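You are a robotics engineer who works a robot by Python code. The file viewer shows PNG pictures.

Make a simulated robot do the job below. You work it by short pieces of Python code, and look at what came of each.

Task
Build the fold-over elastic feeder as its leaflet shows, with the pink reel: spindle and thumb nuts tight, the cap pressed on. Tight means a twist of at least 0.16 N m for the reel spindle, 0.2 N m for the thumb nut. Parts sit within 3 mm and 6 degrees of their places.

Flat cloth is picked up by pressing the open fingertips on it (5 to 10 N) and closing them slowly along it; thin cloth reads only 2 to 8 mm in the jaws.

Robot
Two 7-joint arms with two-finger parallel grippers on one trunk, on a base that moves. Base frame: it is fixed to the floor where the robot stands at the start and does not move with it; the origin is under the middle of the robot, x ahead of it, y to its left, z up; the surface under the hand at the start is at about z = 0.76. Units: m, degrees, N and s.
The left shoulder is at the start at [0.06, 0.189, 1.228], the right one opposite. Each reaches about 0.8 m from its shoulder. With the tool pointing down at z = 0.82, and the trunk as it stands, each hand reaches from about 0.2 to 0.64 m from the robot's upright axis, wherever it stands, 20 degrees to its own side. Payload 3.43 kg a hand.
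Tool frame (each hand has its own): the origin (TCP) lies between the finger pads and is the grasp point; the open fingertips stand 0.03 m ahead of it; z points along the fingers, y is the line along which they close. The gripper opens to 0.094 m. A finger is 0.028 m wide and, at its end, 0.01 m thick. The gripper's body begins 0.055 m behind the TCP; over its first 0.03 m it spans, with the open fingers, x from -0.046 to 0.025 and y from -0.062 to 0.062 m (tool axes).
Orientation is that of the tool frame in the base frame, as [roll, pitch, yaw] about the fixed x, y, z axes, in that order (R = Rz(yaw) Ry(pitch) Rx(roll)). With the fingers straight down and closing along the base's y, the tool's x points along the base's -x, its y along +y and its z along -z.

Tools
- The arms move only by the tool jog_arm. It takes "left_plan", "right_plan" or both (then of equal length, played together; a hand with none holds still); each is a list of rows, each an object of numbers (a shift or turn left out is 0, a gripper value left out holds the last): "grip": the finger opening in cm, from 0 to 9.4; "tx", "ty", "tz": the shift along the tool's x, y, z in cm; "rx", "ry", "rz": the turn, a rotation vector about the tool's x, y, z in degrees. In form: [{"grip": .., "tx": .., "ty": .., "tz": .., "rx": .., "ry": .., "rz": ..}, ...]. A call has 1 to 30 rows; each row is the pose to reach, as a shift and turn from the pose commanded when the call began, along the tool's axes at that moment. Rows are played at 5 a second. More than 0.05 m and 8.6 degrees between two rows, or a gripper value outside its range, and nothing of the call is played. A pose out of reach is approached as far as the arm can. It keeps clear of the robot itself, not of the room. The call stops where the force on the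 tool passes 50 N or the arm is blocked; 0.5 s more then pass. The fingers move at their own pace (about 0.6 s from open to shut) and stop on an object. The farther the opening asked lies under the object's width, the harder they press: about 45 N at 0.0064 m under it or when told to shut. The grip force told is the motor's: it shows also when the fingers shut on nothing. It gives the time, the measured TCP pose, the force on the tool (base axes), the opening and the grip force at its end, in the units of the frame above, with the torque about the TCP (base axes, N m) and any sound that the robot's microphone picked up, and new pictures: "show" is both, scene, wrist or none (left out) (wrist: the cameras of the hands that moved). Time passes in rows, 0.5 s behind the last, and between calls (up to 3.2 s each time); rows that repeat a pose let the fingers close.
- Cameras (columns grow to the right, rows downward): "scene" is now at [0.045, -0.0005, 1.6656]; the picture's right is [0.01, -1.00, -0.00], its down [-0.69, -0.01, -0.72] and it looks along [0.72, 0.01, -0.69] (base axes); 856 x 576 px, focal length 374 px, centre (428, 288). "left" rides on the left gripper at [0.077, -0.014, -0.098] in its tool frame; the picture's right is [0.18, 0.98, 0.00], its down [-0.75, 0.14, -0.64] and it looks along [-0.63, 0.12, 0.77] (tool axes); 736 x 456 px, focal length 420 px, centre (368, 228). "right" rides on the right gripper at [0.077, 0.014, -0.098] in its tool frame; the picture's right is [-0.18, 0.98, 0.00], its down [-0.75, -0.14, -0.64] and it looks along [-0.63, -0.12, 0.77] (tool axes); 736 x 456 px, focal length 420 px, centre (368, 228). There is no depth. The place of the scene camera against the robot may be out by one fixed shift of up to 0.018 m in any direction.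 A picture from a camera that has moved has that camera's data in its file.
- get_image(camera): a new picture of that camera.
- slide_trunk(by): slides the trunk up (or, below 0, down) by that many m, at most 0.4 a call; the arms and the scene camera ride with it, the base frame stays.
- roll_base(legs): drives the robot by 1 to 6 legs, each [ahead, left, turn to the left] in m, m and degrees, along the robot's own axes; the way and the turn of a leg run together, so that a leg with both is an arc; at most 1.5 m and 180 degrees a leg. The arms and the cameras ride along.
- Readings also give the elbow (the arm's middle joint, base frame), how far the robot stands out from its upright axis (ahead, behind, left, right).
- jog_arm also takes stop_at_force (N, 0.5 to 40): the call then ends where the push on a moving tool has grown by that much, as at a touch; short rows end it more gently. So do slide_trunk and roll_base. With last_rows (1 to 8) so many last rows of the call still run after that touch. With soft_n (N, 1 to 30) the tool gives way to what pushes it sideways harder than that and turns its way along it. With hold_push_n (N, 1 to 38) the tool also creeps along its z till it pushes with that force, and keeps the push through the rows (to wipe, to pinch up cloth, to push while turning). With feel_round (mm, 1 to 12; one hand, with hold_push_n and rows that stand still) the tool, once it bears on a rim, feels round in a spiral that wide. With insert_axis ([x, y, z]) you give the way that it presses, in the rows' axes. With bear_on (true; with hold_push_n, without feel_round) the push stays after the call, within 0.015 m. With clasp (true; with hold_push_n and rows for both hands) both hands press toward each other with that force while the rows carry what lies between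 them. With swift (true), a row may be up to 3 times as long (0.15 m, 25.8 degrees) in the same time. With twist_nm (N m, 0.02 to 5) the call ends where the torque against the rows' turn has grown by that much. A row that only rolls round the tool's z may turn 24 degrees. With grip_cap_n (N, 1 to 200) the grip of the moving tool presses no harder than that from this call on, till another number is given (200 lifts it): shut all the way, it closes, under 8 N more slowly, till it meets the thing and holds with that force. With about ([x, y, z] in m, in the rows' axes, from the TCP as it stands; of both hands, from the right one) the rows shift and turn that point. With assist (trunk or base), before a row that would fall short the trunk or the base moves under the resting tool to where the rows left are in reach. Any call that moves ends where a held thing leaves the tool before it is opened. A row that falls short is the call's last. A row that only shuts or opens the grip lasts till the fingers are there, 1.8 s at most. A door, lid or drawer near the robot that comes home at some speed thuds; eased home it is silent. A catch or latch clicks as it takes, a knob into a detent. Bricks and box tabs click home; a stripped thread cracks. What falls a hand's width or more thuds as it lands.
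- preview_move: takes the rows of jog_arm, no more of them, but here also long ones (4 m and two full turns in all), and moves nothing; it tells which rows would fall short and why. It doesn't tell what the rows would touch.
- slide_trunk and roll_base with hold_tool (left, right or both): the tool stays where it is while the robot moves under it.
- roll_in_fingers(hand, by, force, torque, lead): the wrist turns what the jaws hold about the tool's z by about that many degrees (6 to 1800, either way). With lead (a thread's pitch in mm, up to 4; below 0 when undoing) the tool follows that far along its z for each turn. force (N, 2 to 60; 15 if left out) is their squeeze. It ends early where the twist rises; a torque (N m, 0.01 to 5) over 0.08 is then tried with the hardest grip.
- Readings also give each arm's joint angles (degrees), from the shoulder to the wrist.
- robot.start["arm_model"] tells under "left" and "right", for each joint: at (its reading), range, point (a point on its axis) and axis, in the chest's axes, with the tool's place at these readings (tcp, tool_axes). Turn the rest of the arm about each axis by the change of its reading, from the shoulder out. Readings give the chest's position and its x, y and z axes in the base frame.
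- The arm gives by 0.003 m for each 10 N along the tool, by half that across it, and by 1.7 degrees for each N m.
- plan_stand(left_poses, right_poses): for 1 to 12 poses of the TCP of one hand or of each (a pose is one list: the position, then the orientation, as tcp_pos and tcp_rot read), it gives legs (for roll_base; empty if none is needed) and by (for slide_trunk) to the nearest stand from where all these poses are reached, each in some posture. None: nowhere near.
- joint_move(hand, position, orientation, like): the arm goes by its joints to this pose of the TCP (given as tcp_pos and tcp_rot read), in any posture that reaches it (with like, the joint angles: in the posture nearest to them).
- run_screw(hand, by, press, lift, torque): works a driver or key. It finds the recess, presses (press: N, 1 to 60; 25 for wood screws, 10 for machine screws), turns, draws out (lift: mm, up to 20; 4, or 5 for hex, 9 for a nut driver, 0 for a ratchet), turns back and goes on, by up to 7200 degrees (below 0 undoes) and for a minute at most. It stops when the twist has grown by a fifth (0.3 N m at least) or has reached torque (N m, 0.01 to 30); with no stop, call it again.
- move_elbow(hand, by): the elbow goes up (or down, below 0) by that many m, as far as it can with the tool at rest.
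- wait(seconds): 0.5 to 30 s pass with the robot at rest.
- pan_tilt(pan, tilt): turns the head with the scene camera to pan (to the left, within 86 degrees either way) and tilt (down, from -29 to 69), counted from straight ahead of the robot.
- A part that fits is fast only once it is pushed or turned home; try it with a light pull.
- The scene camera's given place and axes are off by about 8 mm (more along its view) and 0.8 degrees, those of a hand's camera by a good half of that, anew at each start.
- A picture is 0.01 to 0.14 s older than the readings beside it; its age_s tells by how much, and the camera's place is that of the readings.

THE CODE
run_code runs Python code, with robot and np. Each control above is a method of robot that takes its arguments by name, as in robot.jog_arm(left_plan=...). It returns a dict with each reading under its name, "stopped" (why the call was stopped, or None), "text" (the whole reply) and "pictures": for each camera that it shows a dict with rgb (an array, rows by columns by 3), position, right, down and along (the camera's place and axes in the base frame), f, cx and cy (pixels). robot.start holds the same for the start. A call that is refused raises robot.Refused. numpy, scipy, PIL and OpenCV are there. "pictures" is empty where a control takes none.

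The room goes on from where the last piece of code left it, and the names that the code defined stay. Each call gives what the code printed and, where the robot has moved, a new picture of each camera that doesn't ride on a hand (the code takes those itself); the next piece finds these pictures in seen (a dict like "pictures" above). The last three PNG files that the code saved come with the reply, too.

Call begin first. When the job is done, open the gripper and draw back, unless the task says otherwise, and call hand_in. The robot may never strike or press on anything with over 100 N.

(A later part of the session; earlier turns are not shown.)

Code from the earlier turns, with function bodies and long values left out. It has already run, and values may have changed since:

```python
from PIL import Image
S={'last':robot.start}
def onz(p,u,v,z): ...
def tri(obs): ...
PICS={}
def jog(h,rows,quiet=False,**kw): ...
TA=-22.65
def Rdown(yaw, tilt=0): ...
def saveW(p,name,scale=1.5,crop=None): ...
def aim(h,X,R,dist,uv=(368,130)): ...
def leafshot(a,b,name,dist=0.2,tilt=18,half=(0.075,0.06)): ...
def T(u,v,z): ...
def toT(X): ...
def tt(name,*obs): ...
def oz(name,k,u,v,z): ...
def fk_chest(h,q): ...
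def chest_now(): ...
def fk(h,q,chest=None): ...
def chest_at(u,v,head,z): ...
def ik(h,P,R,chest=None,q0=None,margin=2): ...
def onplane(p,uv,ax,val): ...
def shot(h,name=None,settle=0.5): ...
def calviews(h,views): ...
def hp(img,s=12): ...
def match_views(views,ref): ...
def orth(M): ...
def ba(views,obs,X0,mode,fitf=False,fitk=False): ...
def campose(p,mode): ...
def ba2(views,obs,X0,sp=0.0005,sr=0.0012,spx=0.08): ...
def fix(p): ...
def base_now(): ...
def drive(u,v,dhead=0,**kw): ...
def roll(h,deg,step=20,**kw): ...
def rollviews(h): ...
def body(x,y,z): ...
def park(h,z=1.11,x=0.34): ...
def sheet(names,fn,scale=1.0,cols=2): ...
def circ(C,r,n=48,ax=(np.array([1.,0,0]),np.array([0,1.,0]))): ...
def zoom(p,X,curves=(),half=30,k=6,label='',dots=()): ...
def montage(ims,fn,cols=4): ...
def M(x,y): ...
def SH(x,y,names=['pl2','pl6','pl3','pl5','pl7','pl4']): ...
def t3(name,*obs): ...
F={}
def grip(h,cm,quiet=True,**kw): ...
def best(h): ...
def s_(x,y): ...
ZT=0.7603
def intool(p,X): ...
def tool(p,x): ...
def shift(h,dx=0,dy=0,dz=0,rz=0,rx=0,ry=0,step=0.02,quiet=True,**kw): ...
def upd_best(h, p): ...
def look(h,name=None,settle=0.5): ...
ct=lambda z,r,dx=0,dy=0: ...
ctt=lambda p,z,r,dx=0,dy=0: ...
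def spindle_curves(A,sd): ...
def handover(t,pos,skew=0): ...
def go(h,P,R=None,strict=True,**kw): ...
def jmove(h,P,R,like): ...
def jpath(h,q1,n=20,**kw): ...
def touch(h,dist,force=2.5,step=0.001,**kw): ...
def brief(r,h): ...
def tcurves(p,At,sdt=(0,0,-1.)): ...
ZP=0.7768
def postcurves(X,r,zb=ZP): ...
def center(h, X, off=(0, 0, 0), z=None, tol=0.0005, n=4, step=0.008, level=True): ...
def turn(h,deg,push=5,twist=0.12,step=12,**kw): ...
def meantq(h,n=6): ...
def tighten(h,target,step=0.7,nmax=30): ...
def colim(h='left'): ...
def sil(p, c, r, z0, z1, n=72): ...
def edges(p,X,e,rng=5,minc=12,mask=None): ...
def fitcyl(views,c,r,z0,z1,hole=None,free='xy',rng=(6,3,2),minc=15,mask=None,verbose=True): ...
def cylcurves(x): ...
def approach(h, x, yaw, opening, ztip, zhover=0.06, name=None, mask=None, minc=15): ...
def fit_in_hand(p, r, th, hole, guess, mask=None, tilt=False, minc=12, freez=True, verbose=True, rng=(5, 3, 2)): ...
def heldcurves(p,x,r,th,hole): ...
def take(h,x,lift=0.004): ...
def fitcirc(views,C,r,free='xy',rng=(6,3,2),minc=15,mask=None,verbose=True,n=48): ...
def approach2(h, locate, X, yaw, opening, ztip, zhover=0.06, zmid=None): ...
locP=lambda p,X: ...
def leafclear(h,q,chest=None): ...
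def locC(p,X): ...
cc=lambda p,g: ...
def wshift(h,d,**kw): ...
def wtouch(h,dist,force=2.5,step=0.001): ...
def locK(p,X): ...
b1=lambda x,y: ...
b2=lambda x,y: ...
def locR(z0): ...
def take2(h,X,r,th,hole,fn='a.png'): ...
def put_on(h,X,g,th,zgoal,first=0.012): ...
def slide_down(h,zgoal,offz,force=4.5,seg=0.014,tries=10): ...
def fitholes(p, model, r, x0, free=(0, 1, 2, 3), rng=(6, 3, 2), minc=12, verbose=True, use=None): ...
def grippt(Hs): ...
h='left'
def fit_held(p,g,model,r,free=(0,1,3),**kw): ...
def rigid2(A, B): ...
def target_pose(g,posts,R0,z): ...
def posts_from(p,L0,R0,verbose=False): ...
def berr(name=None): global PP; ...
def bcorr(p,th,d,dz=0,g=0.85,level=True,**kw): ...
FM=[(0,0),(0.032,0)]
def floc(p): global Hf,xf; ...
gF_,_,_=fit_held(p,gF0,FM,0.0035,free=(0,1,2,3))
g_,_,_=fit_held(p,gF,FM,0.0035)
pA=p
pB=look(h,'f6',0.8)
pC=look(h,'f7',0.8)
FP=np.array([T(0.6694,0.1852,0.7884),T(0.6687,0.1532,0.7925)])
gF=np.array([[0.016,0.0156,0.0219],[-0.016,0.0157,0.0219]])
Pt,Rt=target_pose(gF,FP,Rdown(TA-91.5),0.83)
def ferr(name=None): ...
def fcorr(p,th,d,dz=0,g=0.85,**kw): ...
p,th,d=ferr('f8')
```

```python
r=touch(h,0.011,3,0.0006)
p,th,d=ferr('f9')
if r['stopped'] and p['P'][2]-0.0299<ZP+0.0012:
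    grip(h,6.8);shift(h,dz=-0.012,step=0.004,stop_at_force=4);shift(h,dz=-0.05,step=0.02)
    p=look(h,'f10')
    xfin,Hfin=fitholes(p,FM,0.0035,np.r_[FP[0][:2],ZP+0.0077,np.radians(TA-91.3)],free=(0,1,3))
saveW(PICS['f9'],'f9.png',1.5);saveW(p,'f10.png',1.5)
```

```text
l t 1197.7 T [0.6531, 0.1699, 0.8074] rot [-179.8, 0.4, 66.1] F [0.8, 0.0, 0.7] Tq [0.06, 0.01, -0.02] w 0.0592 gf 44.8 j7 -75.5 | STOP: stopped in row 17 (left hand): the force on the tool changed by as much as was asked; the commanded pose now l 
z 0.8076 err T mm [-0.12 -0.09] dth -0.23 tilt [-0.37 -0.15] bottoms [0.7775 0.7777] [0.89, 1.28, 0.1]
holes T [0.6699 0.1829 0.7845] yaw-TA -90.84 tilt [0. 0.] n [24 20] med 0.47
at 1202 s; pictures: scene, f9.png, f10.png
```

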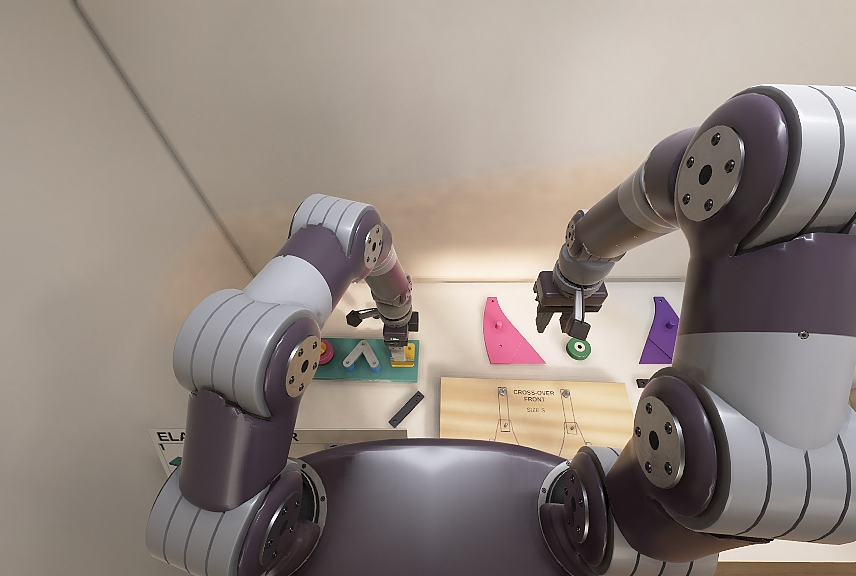

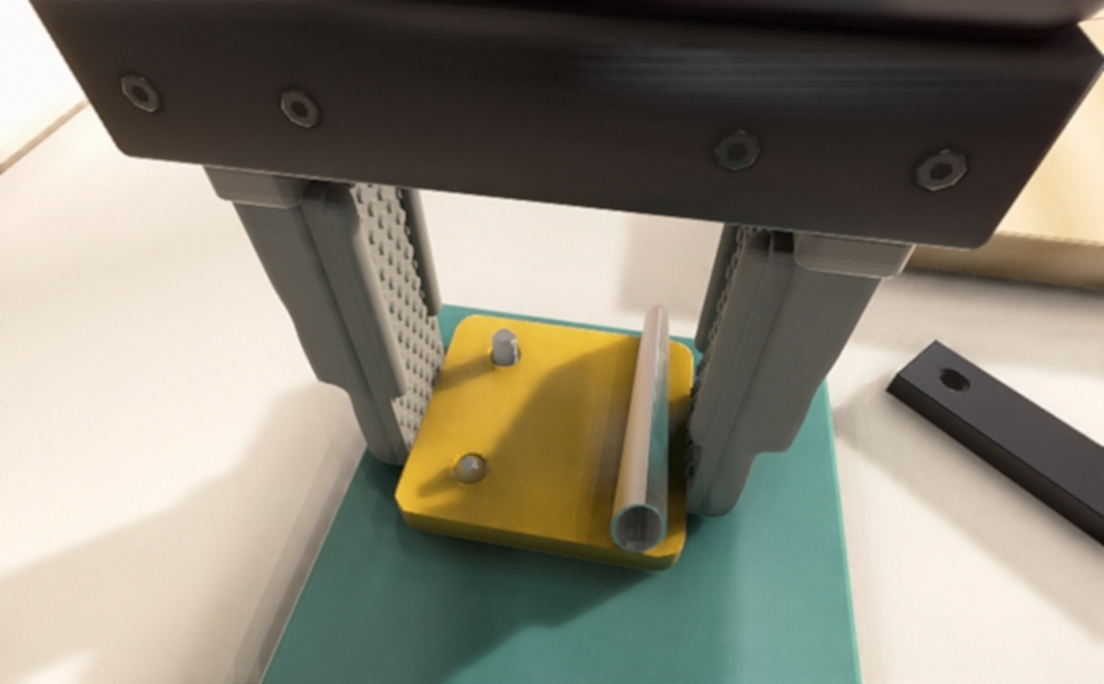

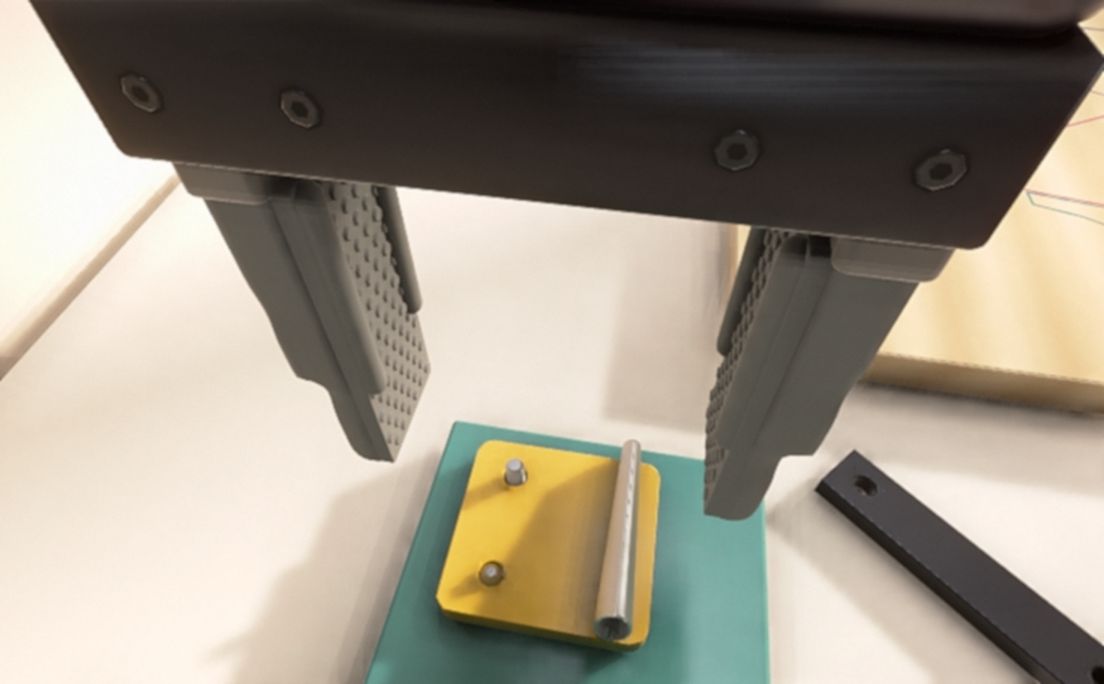

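```python
go(h,T(0.68,0.19,0.89),Rdown(TA-70),quiet=True)
go(h,T(0.775,0.2457,0.86),Rdown(TA-30),grip=5.5,quiet=True)
pn1=look(h,'n1')
go(h,T(0.7805,0.2457,0.825),Rdown(TA),step=0.015)
pn2=look(h,'n2')
XN=T(0.7805,0.2457,0.772)
x=fitcyl([pn1,pn2,PICS['f1']],XN[:2],0.015,ZT,0.772,hole=0.0035,free='xy,r,z1,h')
montage([zoom(p_,[x[0],x[1],x[4]],cylcurves(x),half=62,k=5) for p_ in (pn1,pn2)],'m.png')
```

```text
l t 1206.9 T [0.7799, 0.2457, 0.8241] rot [179.9, -0.1, 157.3] F [-0.6, 0.7, 0.4] Tq [0.0, -0.01, 0.02] w 0.055 gf 0.0 j7 4.4  
fit T [0.7794 0.2465 0.775 ] r 0.013 z0 0.7603 hole 0.0034 n 215 med 0.32
at 1207 s; pictures: scene, m.png
```

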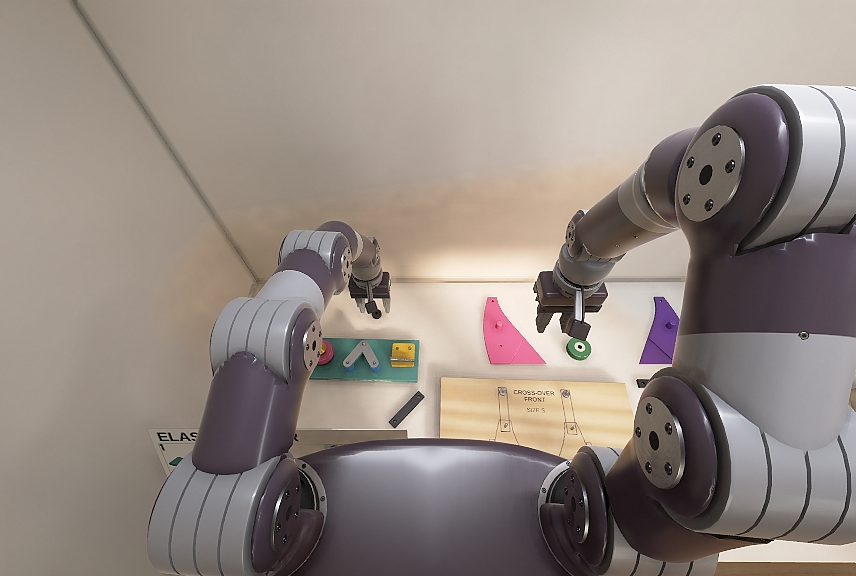

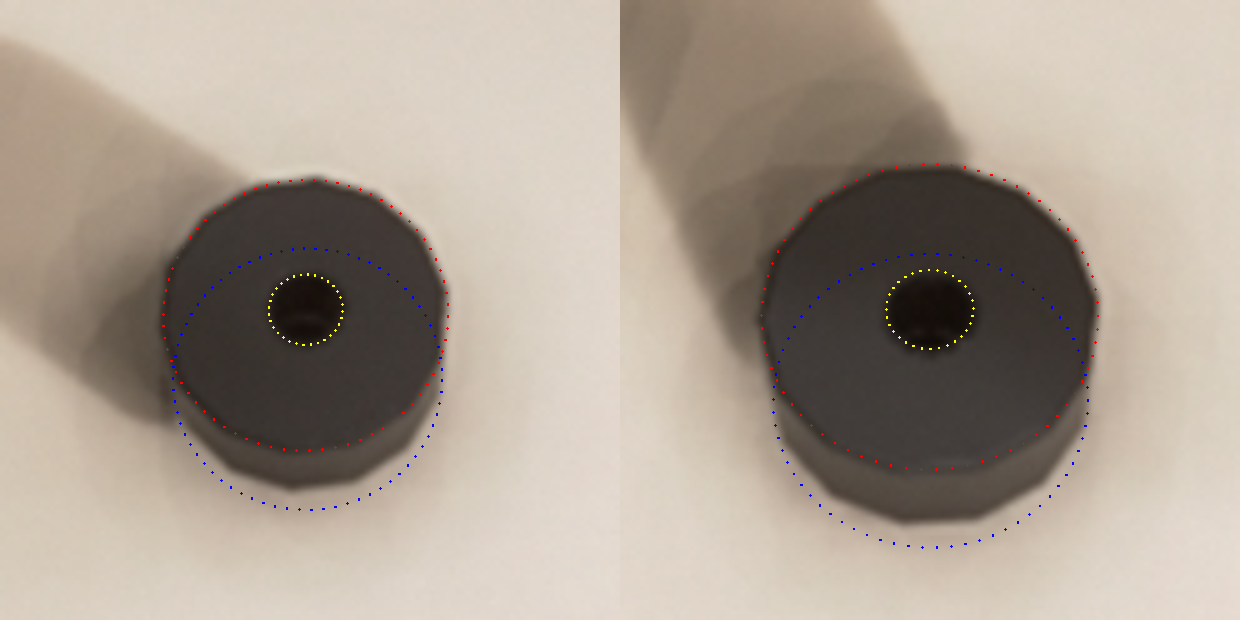

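```python
vs=[PICS[k] for k in ('n1','n2','f1','f4','b10')]
xc=fitcirc(vs,[x[0],x[1],0.775],0.0034,free='xyzr',rng=(3,2,2),minc=8)
montage([zoom(p_,[x[0],x[1],x[4]],[circ(xc[:3],0.013),circ(xc[:3]-[0,0,0.01],0.013),circ(np.r_[xc[:2],ZT],0.007),circ(xc[:3],0.0034)],half=hh,k=int(200/hh)).resize((400,400)) for p_,hh in zip(vs[2:],(50,66,25))],'m.png')
for k in ('pg','ph','pi','pg2','lf1'):
    print(k,PICS[k]['rgb'].shape)
```

```text
circ T [0.7794 0.2464 0.7748] r 0.0034 n 188 med 0.28
pg (456, 736, 3)
ph (456, 736, 3)
pi (456, 736, 3)
pg2 (456, 736, 3)
lf1 (456, 736, 3)
at 1207 s; pictures: m.png
```

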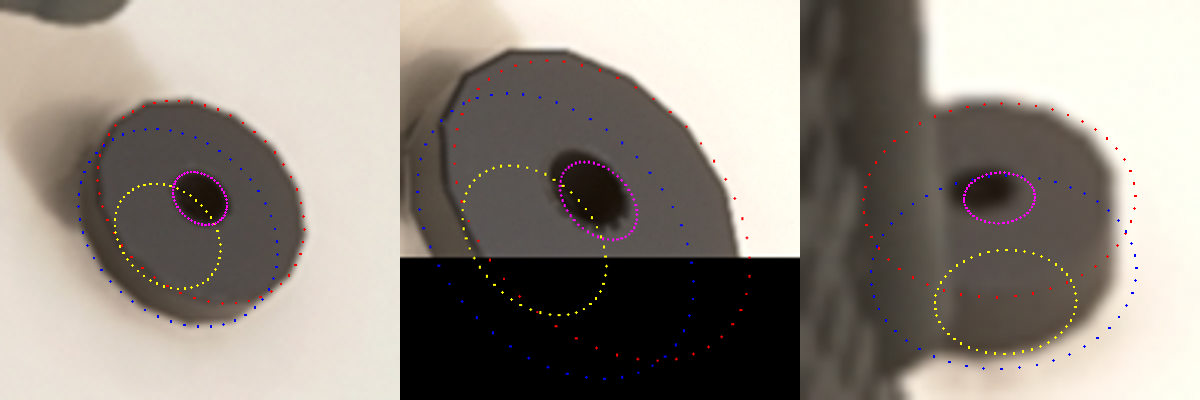

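```python
go(h,T(0.7795,0.2464,0.84),Rdown(TA),grip=8,quiet=True)
go(h,T(0.7795,0.20,0.83),Rdown(TA+80),quiet=True)
pn3=look(h,'n3')
go(h,T(0.7795,0.2464,0.84),Rdown(TA),quiet=True)
go(h,T(0.7795,0.293,0.83),Rdown(TA-80),quiet=True)
pn4=look(h,'n4')
x=fitcyl([pn3,pn4],xc[:2],0.0128,0.764,0.773,hole=0.0034,free='xy,r,z0,z1,h',rng=(9,5,3,2))
montage([zoom(p_,[x[0],x[1],x[4]],cylcurves(x)+[circ([x[0],x[1],ZT],0.007)],half=50,k=6) for p_ in (pn3,pn4)],'m.png')
ims=[Image.fromarray(PICS[k]['rgb']).rotate(180) for k in ('pg','ph','pi','pg2')];montage(ims,'leaf.png',cols=2)
```

```text
fit T [0.7797 0.2471 0.7741] r 0.013 z0 0.7642 hole 0.0032 n 189 med 0.21
at 1219 s; pictures: scene, m.png, leaf.png
```

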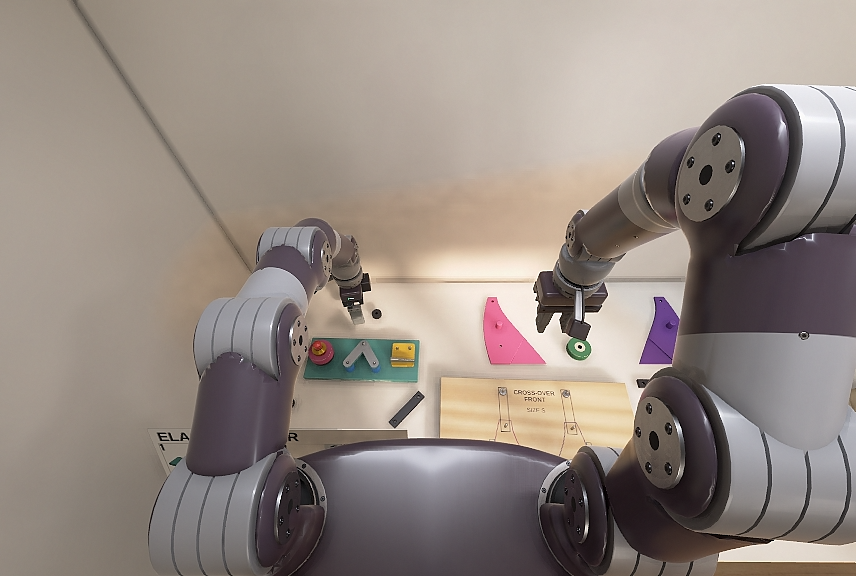

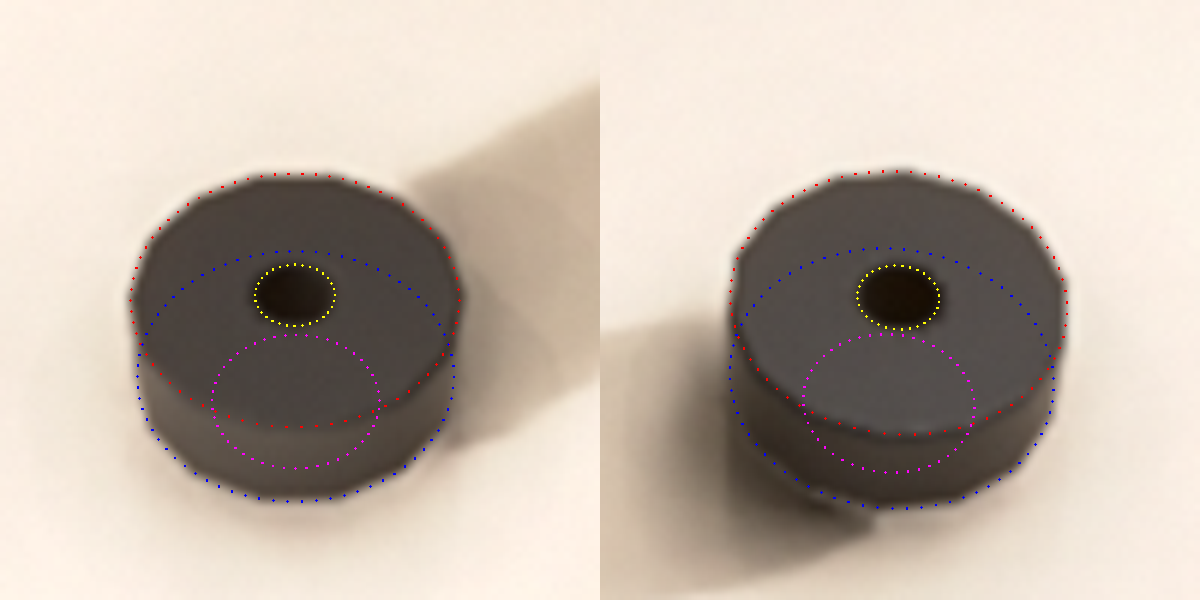

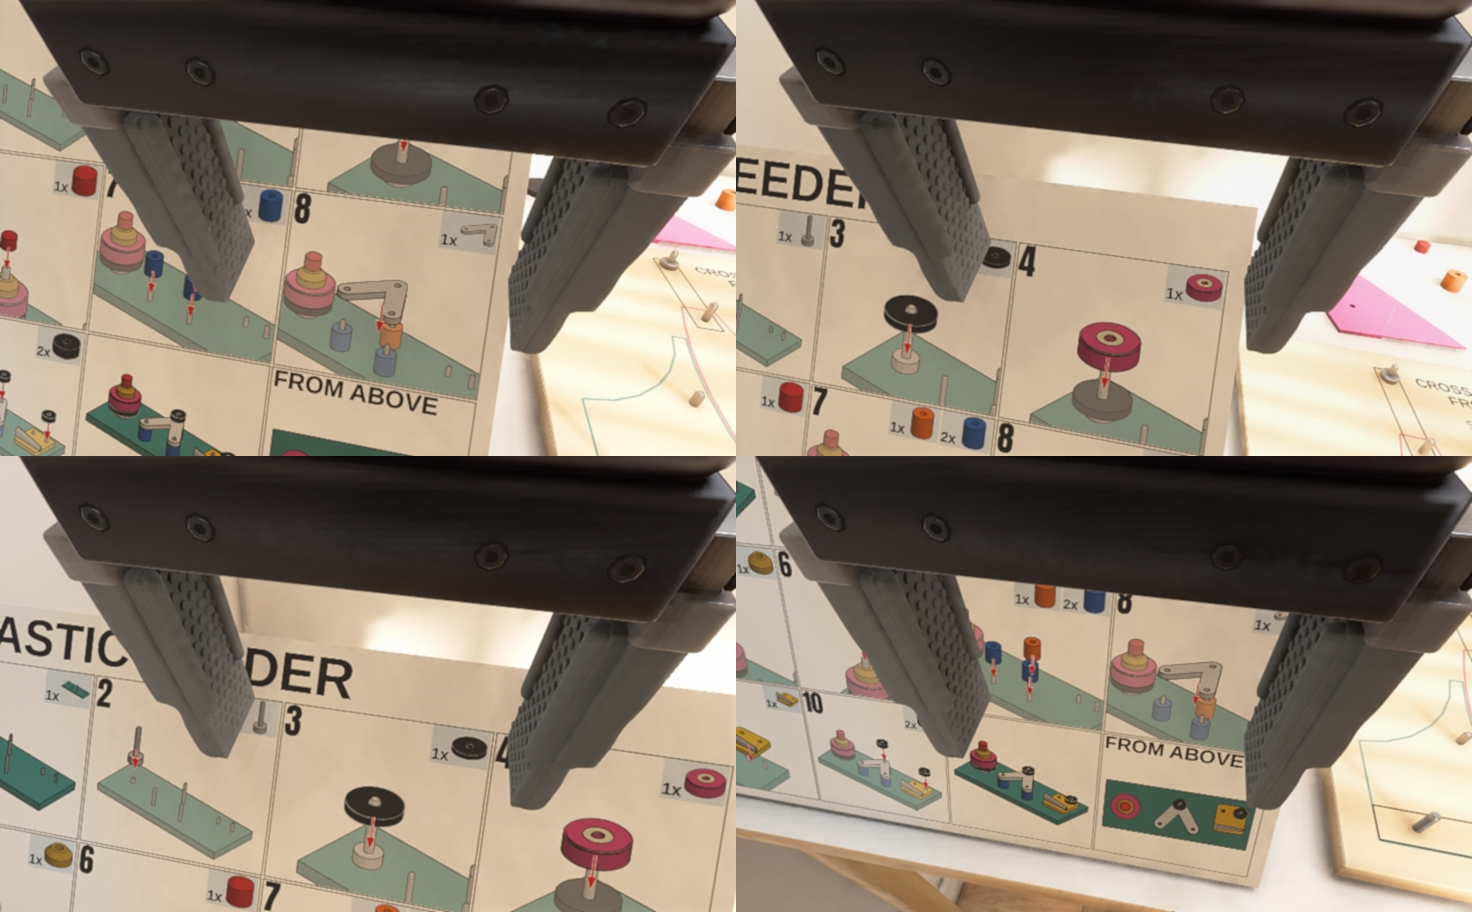

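```python
NT=0.7742
def nloc(p,X):
    x=fitcyl([p],X[:2],0.0129,NT-0.010,NT,hole=0.0033,free='xy',rng=(6,3,2));return np.array([x[0],x[1],NT])
XN=np.array([x[0],x[1],NT])
p,XN=approach2(h,nloc,XN,TA-10,3.8,NT-0.0092,zhover=0.03)
montage([zoom(p,XN,cylcurves([XN[0],XN[1],0.0129,NT-0.01,NT,0.0033]),half=75,k=5)],'m.png')
```

```text
fit T [0.7801 0.2467 0.7742] r 0.0129 z0 0.7642 hole 0.0033 n 95 med 0.31
fit T [0.7802 0.2467 0.7742] r 0.0129 z0 0.7642 hole 0.0033 n 95 med 0.47
  off mm [-0.32 -0.22] z 0.8175 tilt [-0.36 -0.14]
fit T [0.7802 0.2462 0.7742] r 0.0129 z0 0.7642 hole 0.0033 n 94 med 0.49
  off mm [-0.32  0.35] z 0.808 tilt [ 0.21 -0.13]
fit T [0.7793 0.2472 0.7742] r 0.0129 z0 0.7642 hole 0.0033 n 94 med 0.4
  off mm [ 0.83 -0.16] z 0.7943 tilt [-0.19 -0.1 ]
fit T [0.7793 0.2472 0.7742] r 0.0129 z0 0.7642 hole 0.0033 n 94 med 0.35
  off mm [ 0.81 -0.16] z 0.7943 tilt [-0.19 -0.1 ]
fit T [0.7807 0.2463 0.7742] r 0.0129 z0 0.7642 hole 0.0033 n 87 med 0.6
  off mm [-1.22  0.12] z 0.7958 tilt [-0.18 -0.11]
fit T [0.7806 0.2468 0.7742] r 0.0129 z0 0.7642 hole 0.0033 n 90 med 0.52
final off [ 0.23  0.12 20.97] z 0.7951755819464084 [-0.04, -0.05, -0.1]
at 1230 s; pictures: scene, m.png
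```

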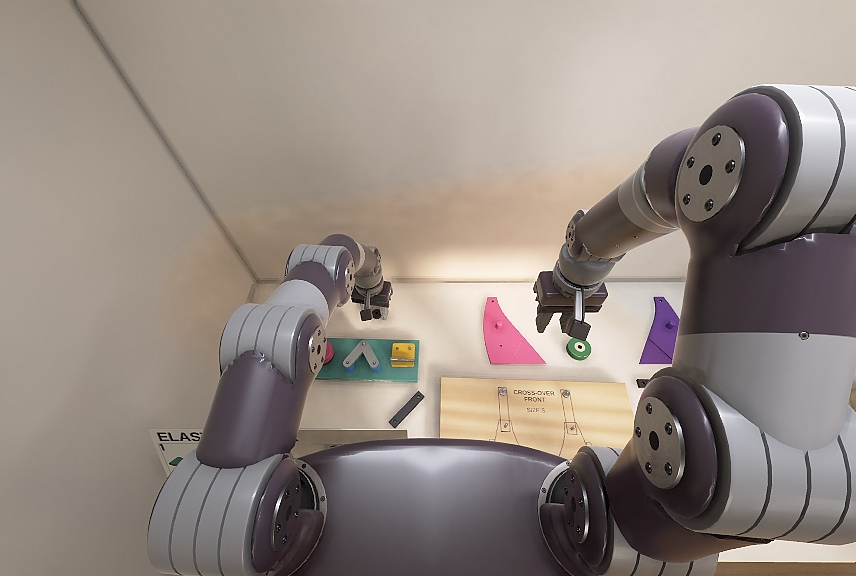

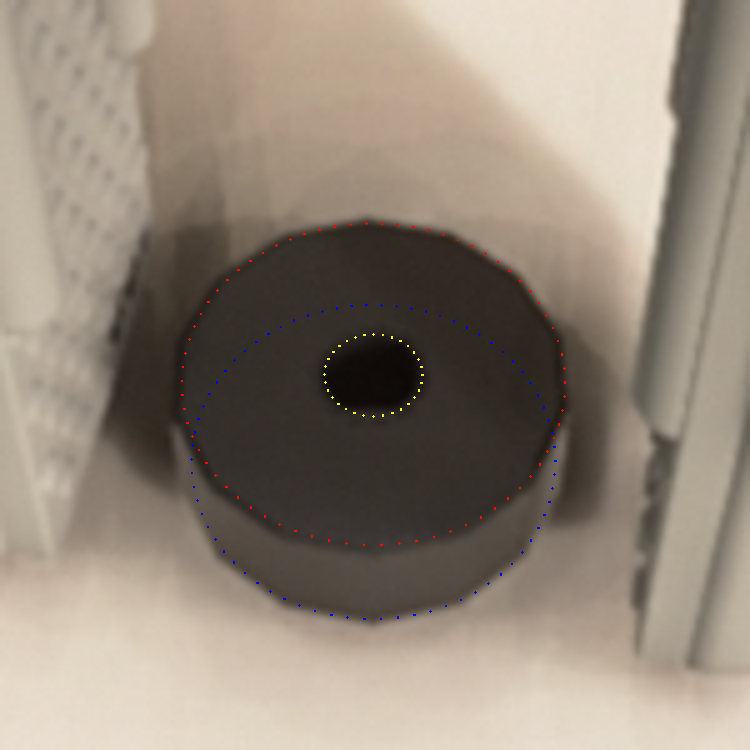

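```python
gN=take2(h,XN,0.0131,0.010,0.0033)
p=look(h);gN2=fit_in_hand(p,0.0131,0.010,0.0033,gN,freez=True,tilt=True)
```

```text
l t 1231.6 T [0.7802, 0.2476, 0.7956] rot [-179.9, 0.1, 147.2] F [-0.8, -0.5, 0.4] Tq [0.0, -0.01, -0.02] w 0.0248 gf 45.5 j7 -6.0  
in hand mm [ 0.04  0.11 21.1 ] tilt 0.0 n 71 med 0.21
l t 1234.3 T [0.7802, 0.2474, 0.8148] rot [-179.9, 0.1, 147.2] F [0.0, 0.4, 0.8] Tq [0.01, 0.0, -0.02] w 0.0248 gf 44.2 j7 -6.0  
in hand mm [ 0.06  0.12 21.1 ] tilt 0.0 n 70 med 0.2
in hand mm [ 0.33 -0.03 20.21] tilt 2.63 n 72 med 0.22
at 1236 s; pictures: scene, a.png
```

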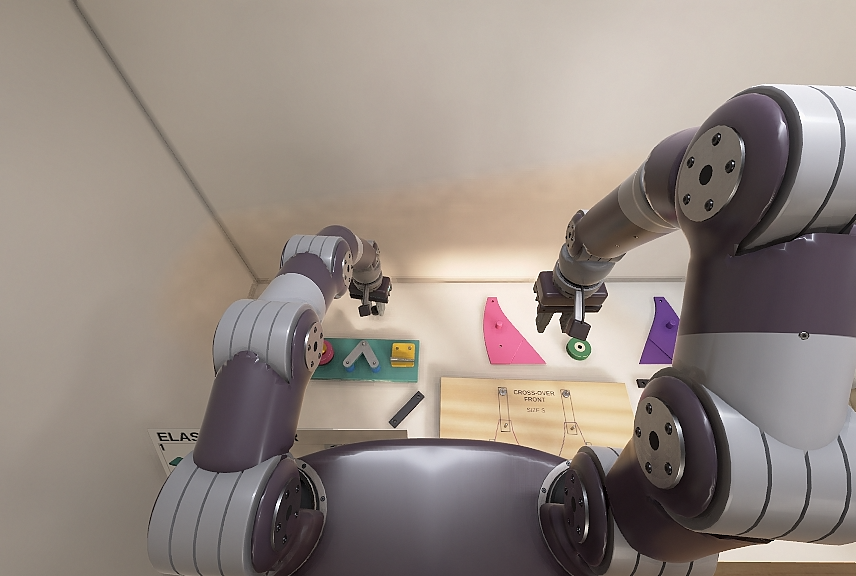

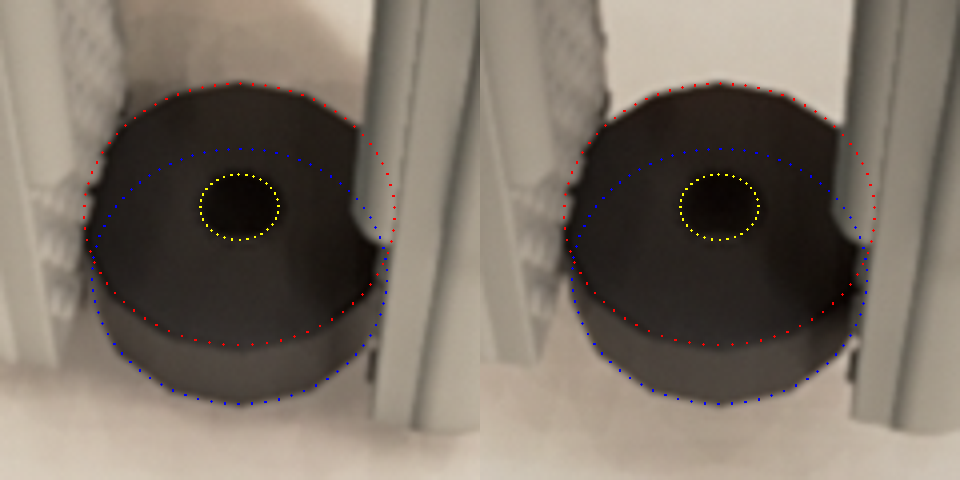

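```python
S2=T(0.6688,0.1532,0.7925)
shift(h,dz=-0.06,step=0.012)
go(h,np.r_[S2[:2],0.88],Rdown(TA+20),step=0.015,quiet=True)
j7=S['last']['left_joint angles'][6];print(j7)
roll(h,-(150-j7),step=12)
p=center(h,S2,(0,0,0.035),z=0.866,tol=0.0008,n=2)
p=look(h,'n5',0.8);brief(S['last'],h)
g_=fit_in_hand(p,0.0131,0.010,0.0033,gN,freez=False)
saveW(p,'n5.png',1.5)
montage([zoom(p,S2,[circ(S2,0.0018),circ(np.r_[S2[:2],0.7845],0.0035)],half=25,k=10),zoom(p,FP[0],[circ(FP[0],0.0012),circ(np.r_[FP[0][:2],0.7845],0.0035)],half=25,k=10)],'m.png')
```

```text
40.0
centre err mm [ 0.61 -0.08] z 0.8667 tilt 0.16 iters 1
l t 1244.6 T [0.6681, 0.1529, 0.8668] rot [-179.9, 0.1, -72.4] F [-0.1, 1.0, 0.3] Tq [-0.01, 0.01, -0.01] w 0.0248 gf 44.8 j7 149.7  
in hand mm [-0.    0.09 21.1 ] tilt 0.0 n 67 med 0.3
at 1245 s; pictures: scene, n5.png, m.png
```

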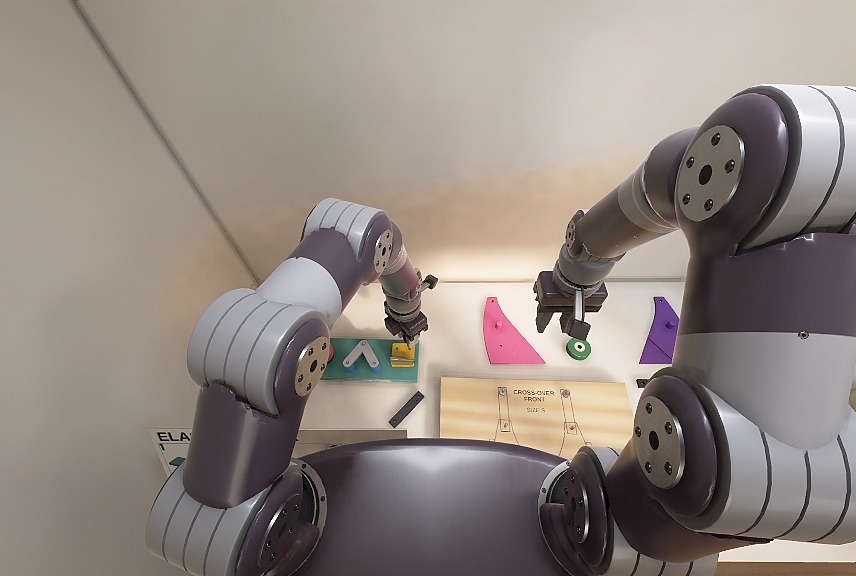

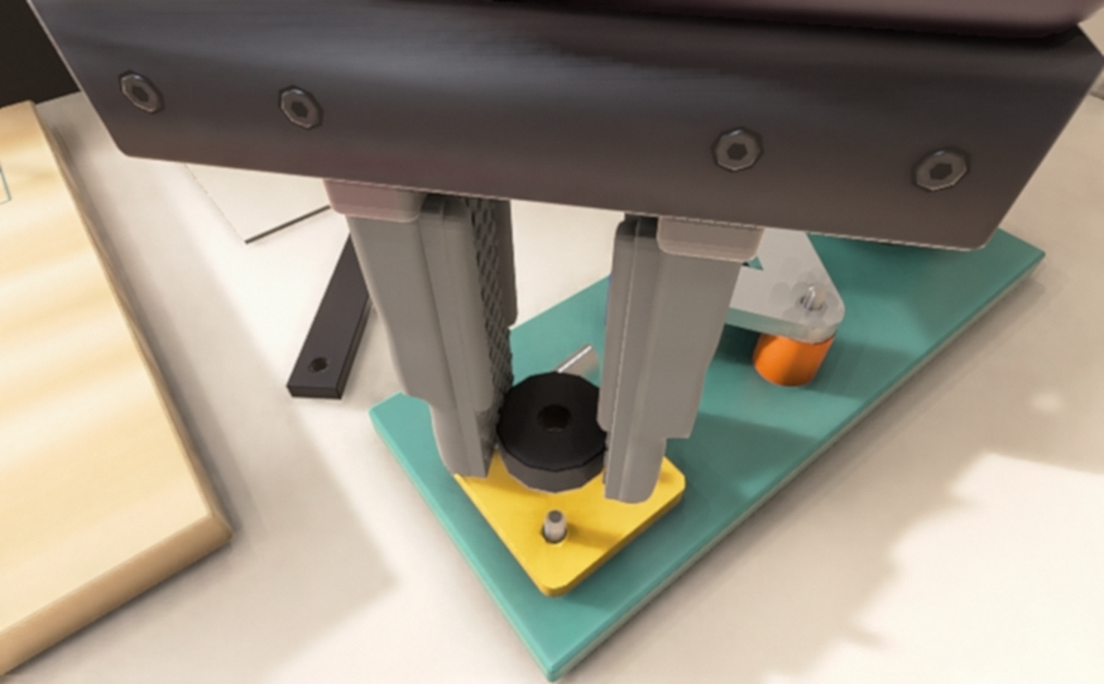

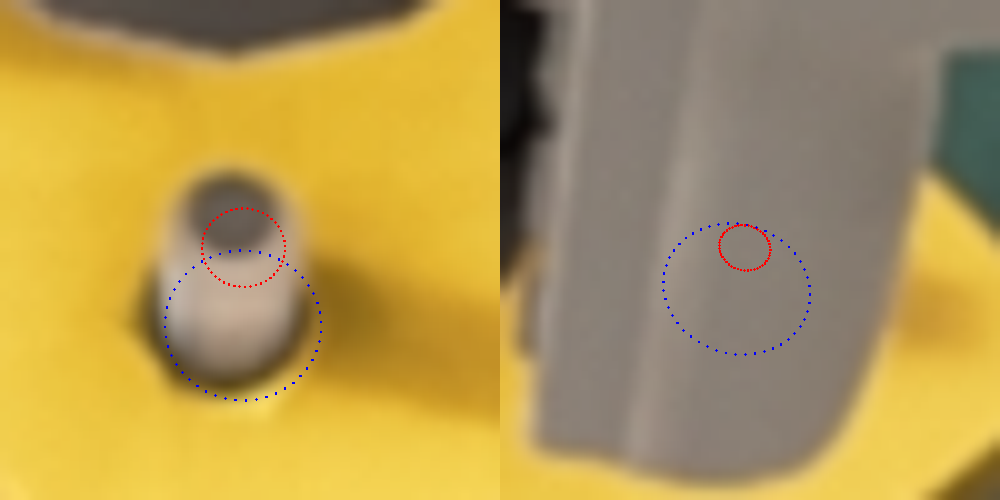

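```python
o5=(p,*M(234,213))
def Mz(pp,X,half,k,x,y):
    m=zoom(pp,X,half=half,k=k).info['map'];x0,y0,k,N=m;return (pp,x0-0.5+(N-x)/k,y0-0.5+(N-y)/k)
oA=Mz(pA,F['s2'],22,8,186,171);oB=Mz(pB,F['s2'],22,8,545-352,167)
Xs=t3('s2top',o5,oA,oB)
print('hole',toT(onz(p,*M(227,315),0.7845)),'top@',[np.round(toT(onz(p,*o5[1:],z)),4) for z in (0.7935,0.7948,0.796)])
```

```text
s2top T [0.6684 0.1535 0.7946] [[-0.8, -0.2], [-0.9, 0.4], [0.1, 0.1]]
hole [0.668  0.1529 0.7845] top@ [array([0.6677, 0.1536, 0.7935]), array([0.6681, 0.1532, 0.7948]), array([0.6686, 0.1528, 0.796 ])]
at 1245 s; pictures: none, as the robot has not moved
```

```python
S2=T(0.6682,0.1532,0.7948);offN=np.array([0,0.0001,0.0351])
p=center(h,S2,offN,z=S2[2]+offN[2]+0.003,tol=0.0004,n=5)
r=touch(h,0.010,3.5,0.0006)
p=look(h,'n6',0.8);print('bottom',round(p['P'][2]-offN[2],4),S['last'][h+'_mean force'],np.round(intool(p,S2)*1000,2))
g_=fit_in_hand(p,0.0131,0.010,0.0033,gN,freez=False)
saveW(p,'n6.png',1.5)
```

```text
centre err mm [-0.37  0.13] z 0.8324 tilt 0.14 iters 3
l t 1252.7 T [0.668, 0.153, 0.8224] rot [-179.9, 0.2, -72.5] F [-0.4, 2.2, 0.3] Tq [0.04, -0.02, 0.06] w 0.0248 gf 44.6 j7 150.1 | STOP: stopped in row 17 (left hand): the force on the tool changed by as much as was asked; the commanded pose now l 
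bottom 0.7875 [-0.15, 2.52, -0.46] [ 0.04  0.65 27.81]
in hand mm [-0.07  0.23 21.1 ] tilt 0.0 n 60 med 0.39
at 1254 s; pictures: scene, n6.png
```

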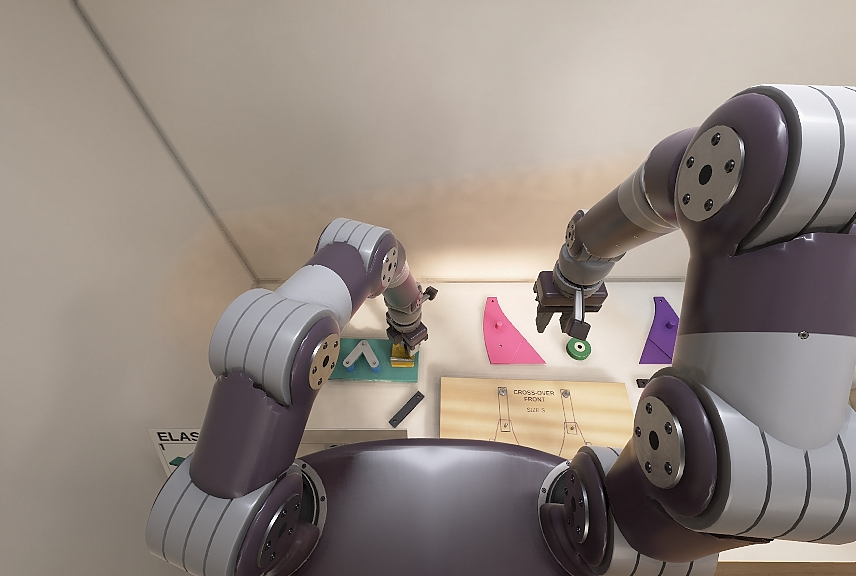

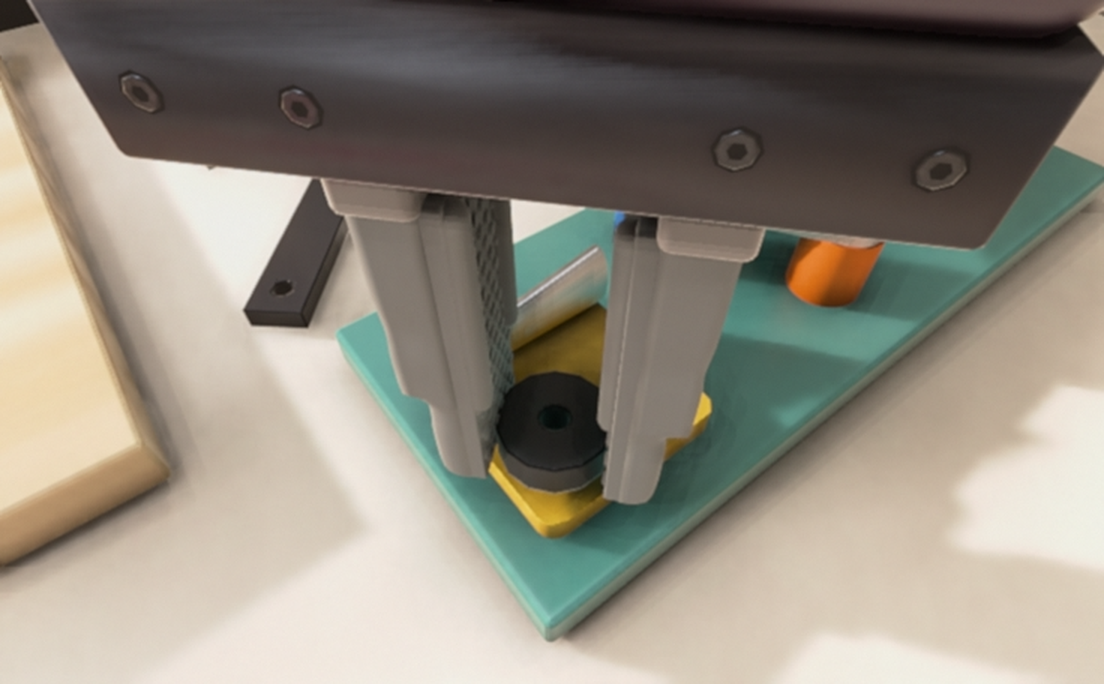

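```python
def relieve(h,n=3,tol=0.9):
    for i in range(n):
        t,f=meantq(h,2)
        print('  F',np.round(f,2),'Tq',np.round(t,3))
        if np.hypot(*f[:2])<tol: break
        lat=np.r_[f[:2],0];m=np.linalg.norm(lat);wshift(h,lat*(0.0002+0.00015*m)/m)
relieve(h)
for k in range(2):
    r=turn(h,150,push=4,twist=0.10,step=10)
    p=look(h,None,0.5);print('bottom',round(p['P'][2]-offN[2],4),S['last'][h+'_mean force'],np.round(intool(p,S2)*1000,2))
    if r['stopped']: break
saveW(p,'n7.png',1.5)
```

```text
F [-0.3   2.47 -0.55] Tq [0.06 0.04 0.  ]
  F [-0.    2.31 -0.52] Tq [0.07 0.03 0.  ]
  F [-0.1  -1.23 -0.82] Tq [-0.05   0.195  0.02 ]
l t 1260.9 T [0.6691, 0.1523, 0.8231] rot [-179.9, 0.2, 137.1] F [2.2, -3.8, 1.3] Tq [-0.21, 0.2, 0.08] w 0.0248 gf 45.1 j7 -1.8  
bottom 0.7869 [1.02, -4.4, 1.72] [ 1.23  0.24 27.2 ]
l t 1264.8 T [0.6681, 0.1518, 0.8214] rot [-179.6, 0.1, -12.7] F [-4.3, -3.2, 2.8] Tq [-0.04, -0.02, 0.05] w 0.0248 gf 45.0 j7 -150.4  
bottom 0.7863 [-4.72, -3.77, 1.92] [ 0.4  -0.76 26.63]
at 1265 s; pictures: scene, n7.png
```

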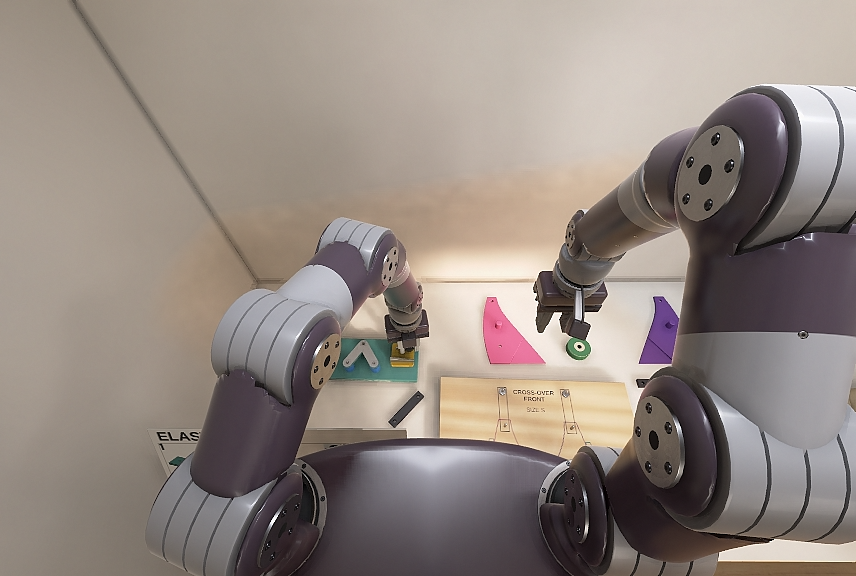

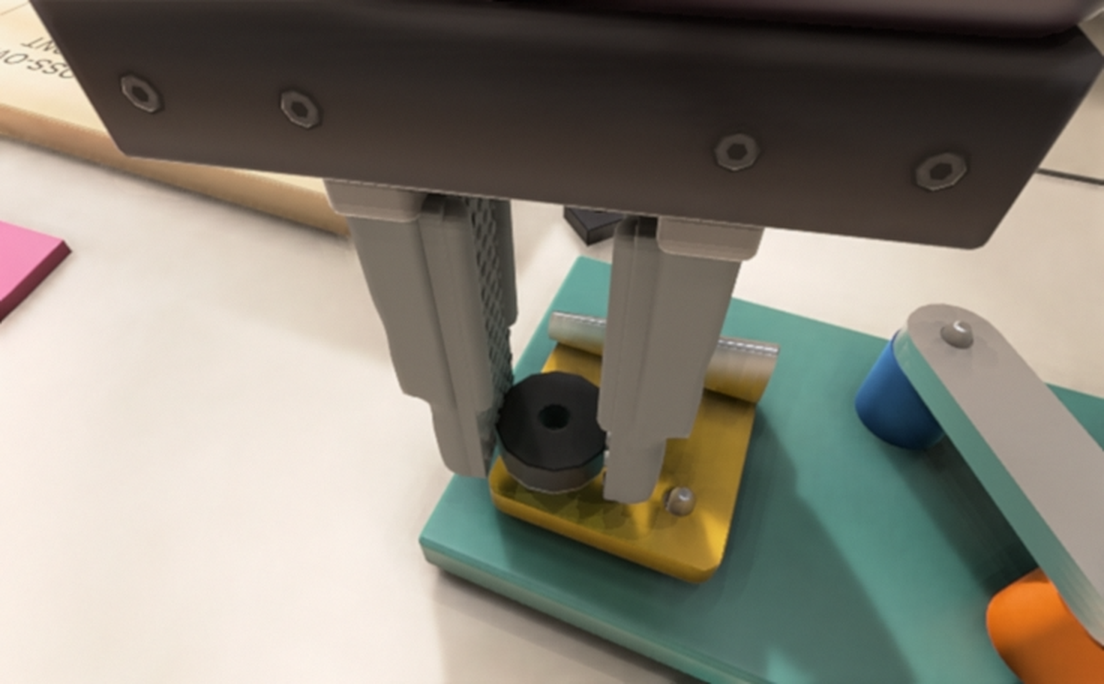

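```python
relieve(h,3,1.5)
r=jog(h,[dict(tz=-0.03*(k+1)) for k in range(10)],stop_at_force=4)
p=look(h);print('bottom',round(p['P'][2]-offN[2],4),S['last'][h+'_mean force'])
g_=fit_in_hand(p,0.0131,0.010,0.0033,gN,freez=False)
```

```text
F [-4.06 -4.26  1.88] Tq [0.09 0.01 0.  ]
  F [-1.65  0.8   5.26] Tq [0.095 0.015 0.01 ]
  F [0.36 1.18 4.99] Tq [ 0.05  -0.01   0.015]
l t 1271.3 T [0.6681, 0.1518, 0.8214] rot [-179.5, 0.2, -12.7] F [-0.6, -1.7, -1.3] Tq [0.02, 0.02, -0.01] w 0.0248 gf 45.3 j7 -150.2 | STOP: stopped in row 8 (left hand): the force on the tool changed by as much as was asked; the commanded pose now li 
bottom 0.7862 [-0.37, -1.91, -0.96]
in hand mm [-0.17  0.23 21.1 ] tilt 0.0 n 62 med 0.38
at 1272 s; pictures: scene
```

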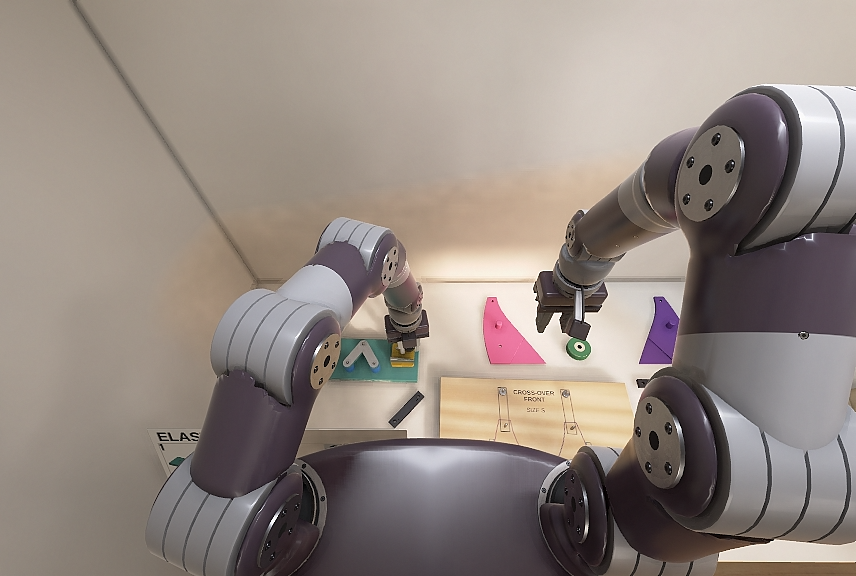

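```python
r=jog(h,[dict(tz=-0.02*(k+1)) for k in range(12)],stop_at_force=2)
p=look(h);print('bottom',round(p['P'][2]-offN[2],4),S['last'][h+'_mean force'])
g_=fit_in_hand(p,0.0131,0.010,0.0033,gN,freez=False)
```

```text
l t 1273.3 T [0.6681, 0.1518, 0.8214] rot [-179.7, 0.3, -12.6] F [-0.3, -1.8, -0.8] Tq [0.01, 0.03, 0.01] w 0.0248 gf 45.1 j7 -150.2 | STOP: stopped in row 5 (left hand): the force on the tool changed by as much as was asked; the commanded pose now li 
bottom 0.7863 [-0.61, -2.33, -0.83]
in hand mm [-0.17  0.21 21.1 ] tilt 0.0 n 62 med 0.43
at 1274 s; pictures: scene
```

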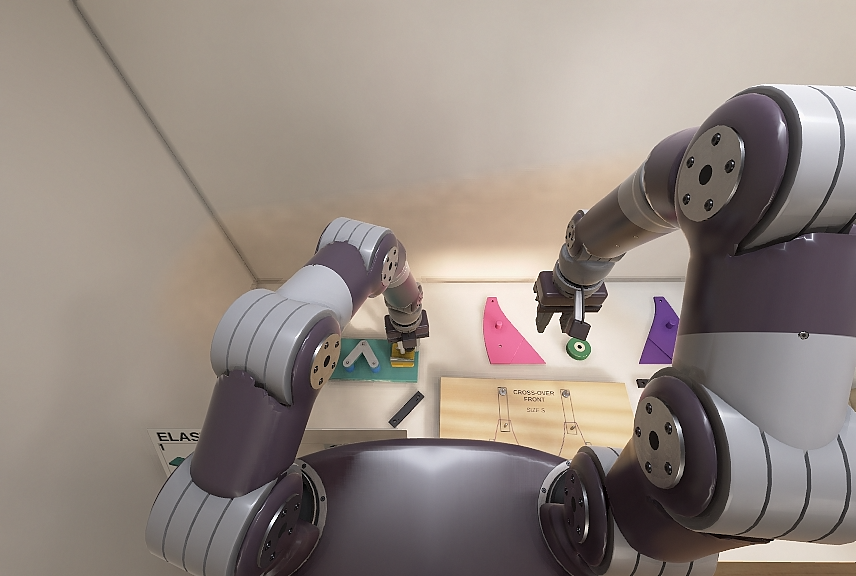

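```python
def nutloc(p,X):
    x=fitcyl([p],X[:2],0.0130,X[2]-0.010,X[2],hole=0.0033,free='xy',rng=(6,3,2),verbose=False);return np.array([x[0],x[1],X[2]])
def settle_on(h,X,zt,tol=0.0005,n=4):
    for i in range(n):
        p=look(h);X=nutloc(p,X);o=intool(p,X);dz=p['P'][2]-zt
        rv=np.degrees(p['R'].T@np.cross(p['R'][:,2],[0,0,-1.]))
        print('  off',np.round(o[:2]*1000,2),'dz',round(dz*1000,1),'tilt',np.round(rv[:2],2),'nut',np.round(toT(X),4))
        if np.hypot(*o[:2])<tol and abs(dz)<0.0009: break
        if np.linalg.norm(rv)<0.4: rv*=0
        g=0.65 if np.hypot(*o[:2])<0.0015 else 0.9
        r=shift(h,o[0]*g,o[1]*g,dz if abs(dz)>0.0009 else 0,rx=rv[0]*0.7,ry=rv[1]*0.7,step=0.003,stop_at_force=4)
        if r['stopped']: break
    return p,X
def rewind(h,X,j7goal=152,up=0.012):
    grip(h,3.3);shift(h,dz=-up,step=0.004)
    j7=S['last'][h+'_joint angles'][6];k=np.floor((j7goal-j7)/(360/14)+0.3)
    roll(h,-k*360/14,step=20)
    p=look(h);X=nutloc(p,X);o=intool(p,X);shift(h,o[0]*0.8,o[1]*0.8,0)
    return settle_on(h,X,X[2]+0.0211)
XN=np.r_[tool(p,[0,0,0.0211])]
print(toT(XN))
p,XN=rewind(h,XN)
montage([zoom(p,XN,cylcurves([XN[0],XN[1],0.013,XN[2]-0.01,XN[2],0.0033]),half=75,k=5)],'m.png')
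```

```text
[0.6677 0.1523 0.8003]
  off [0.   0.21] dz 11.7 tilt [-0.08  0.26] nut [0.6677 0.153  0.8003]
  off [0.15 0.01] dz 0.5 tilt [-0.09  0.27] nut [0.668  0.1531 0.8003]
at 1282 s; pictures: scene, m.png
```

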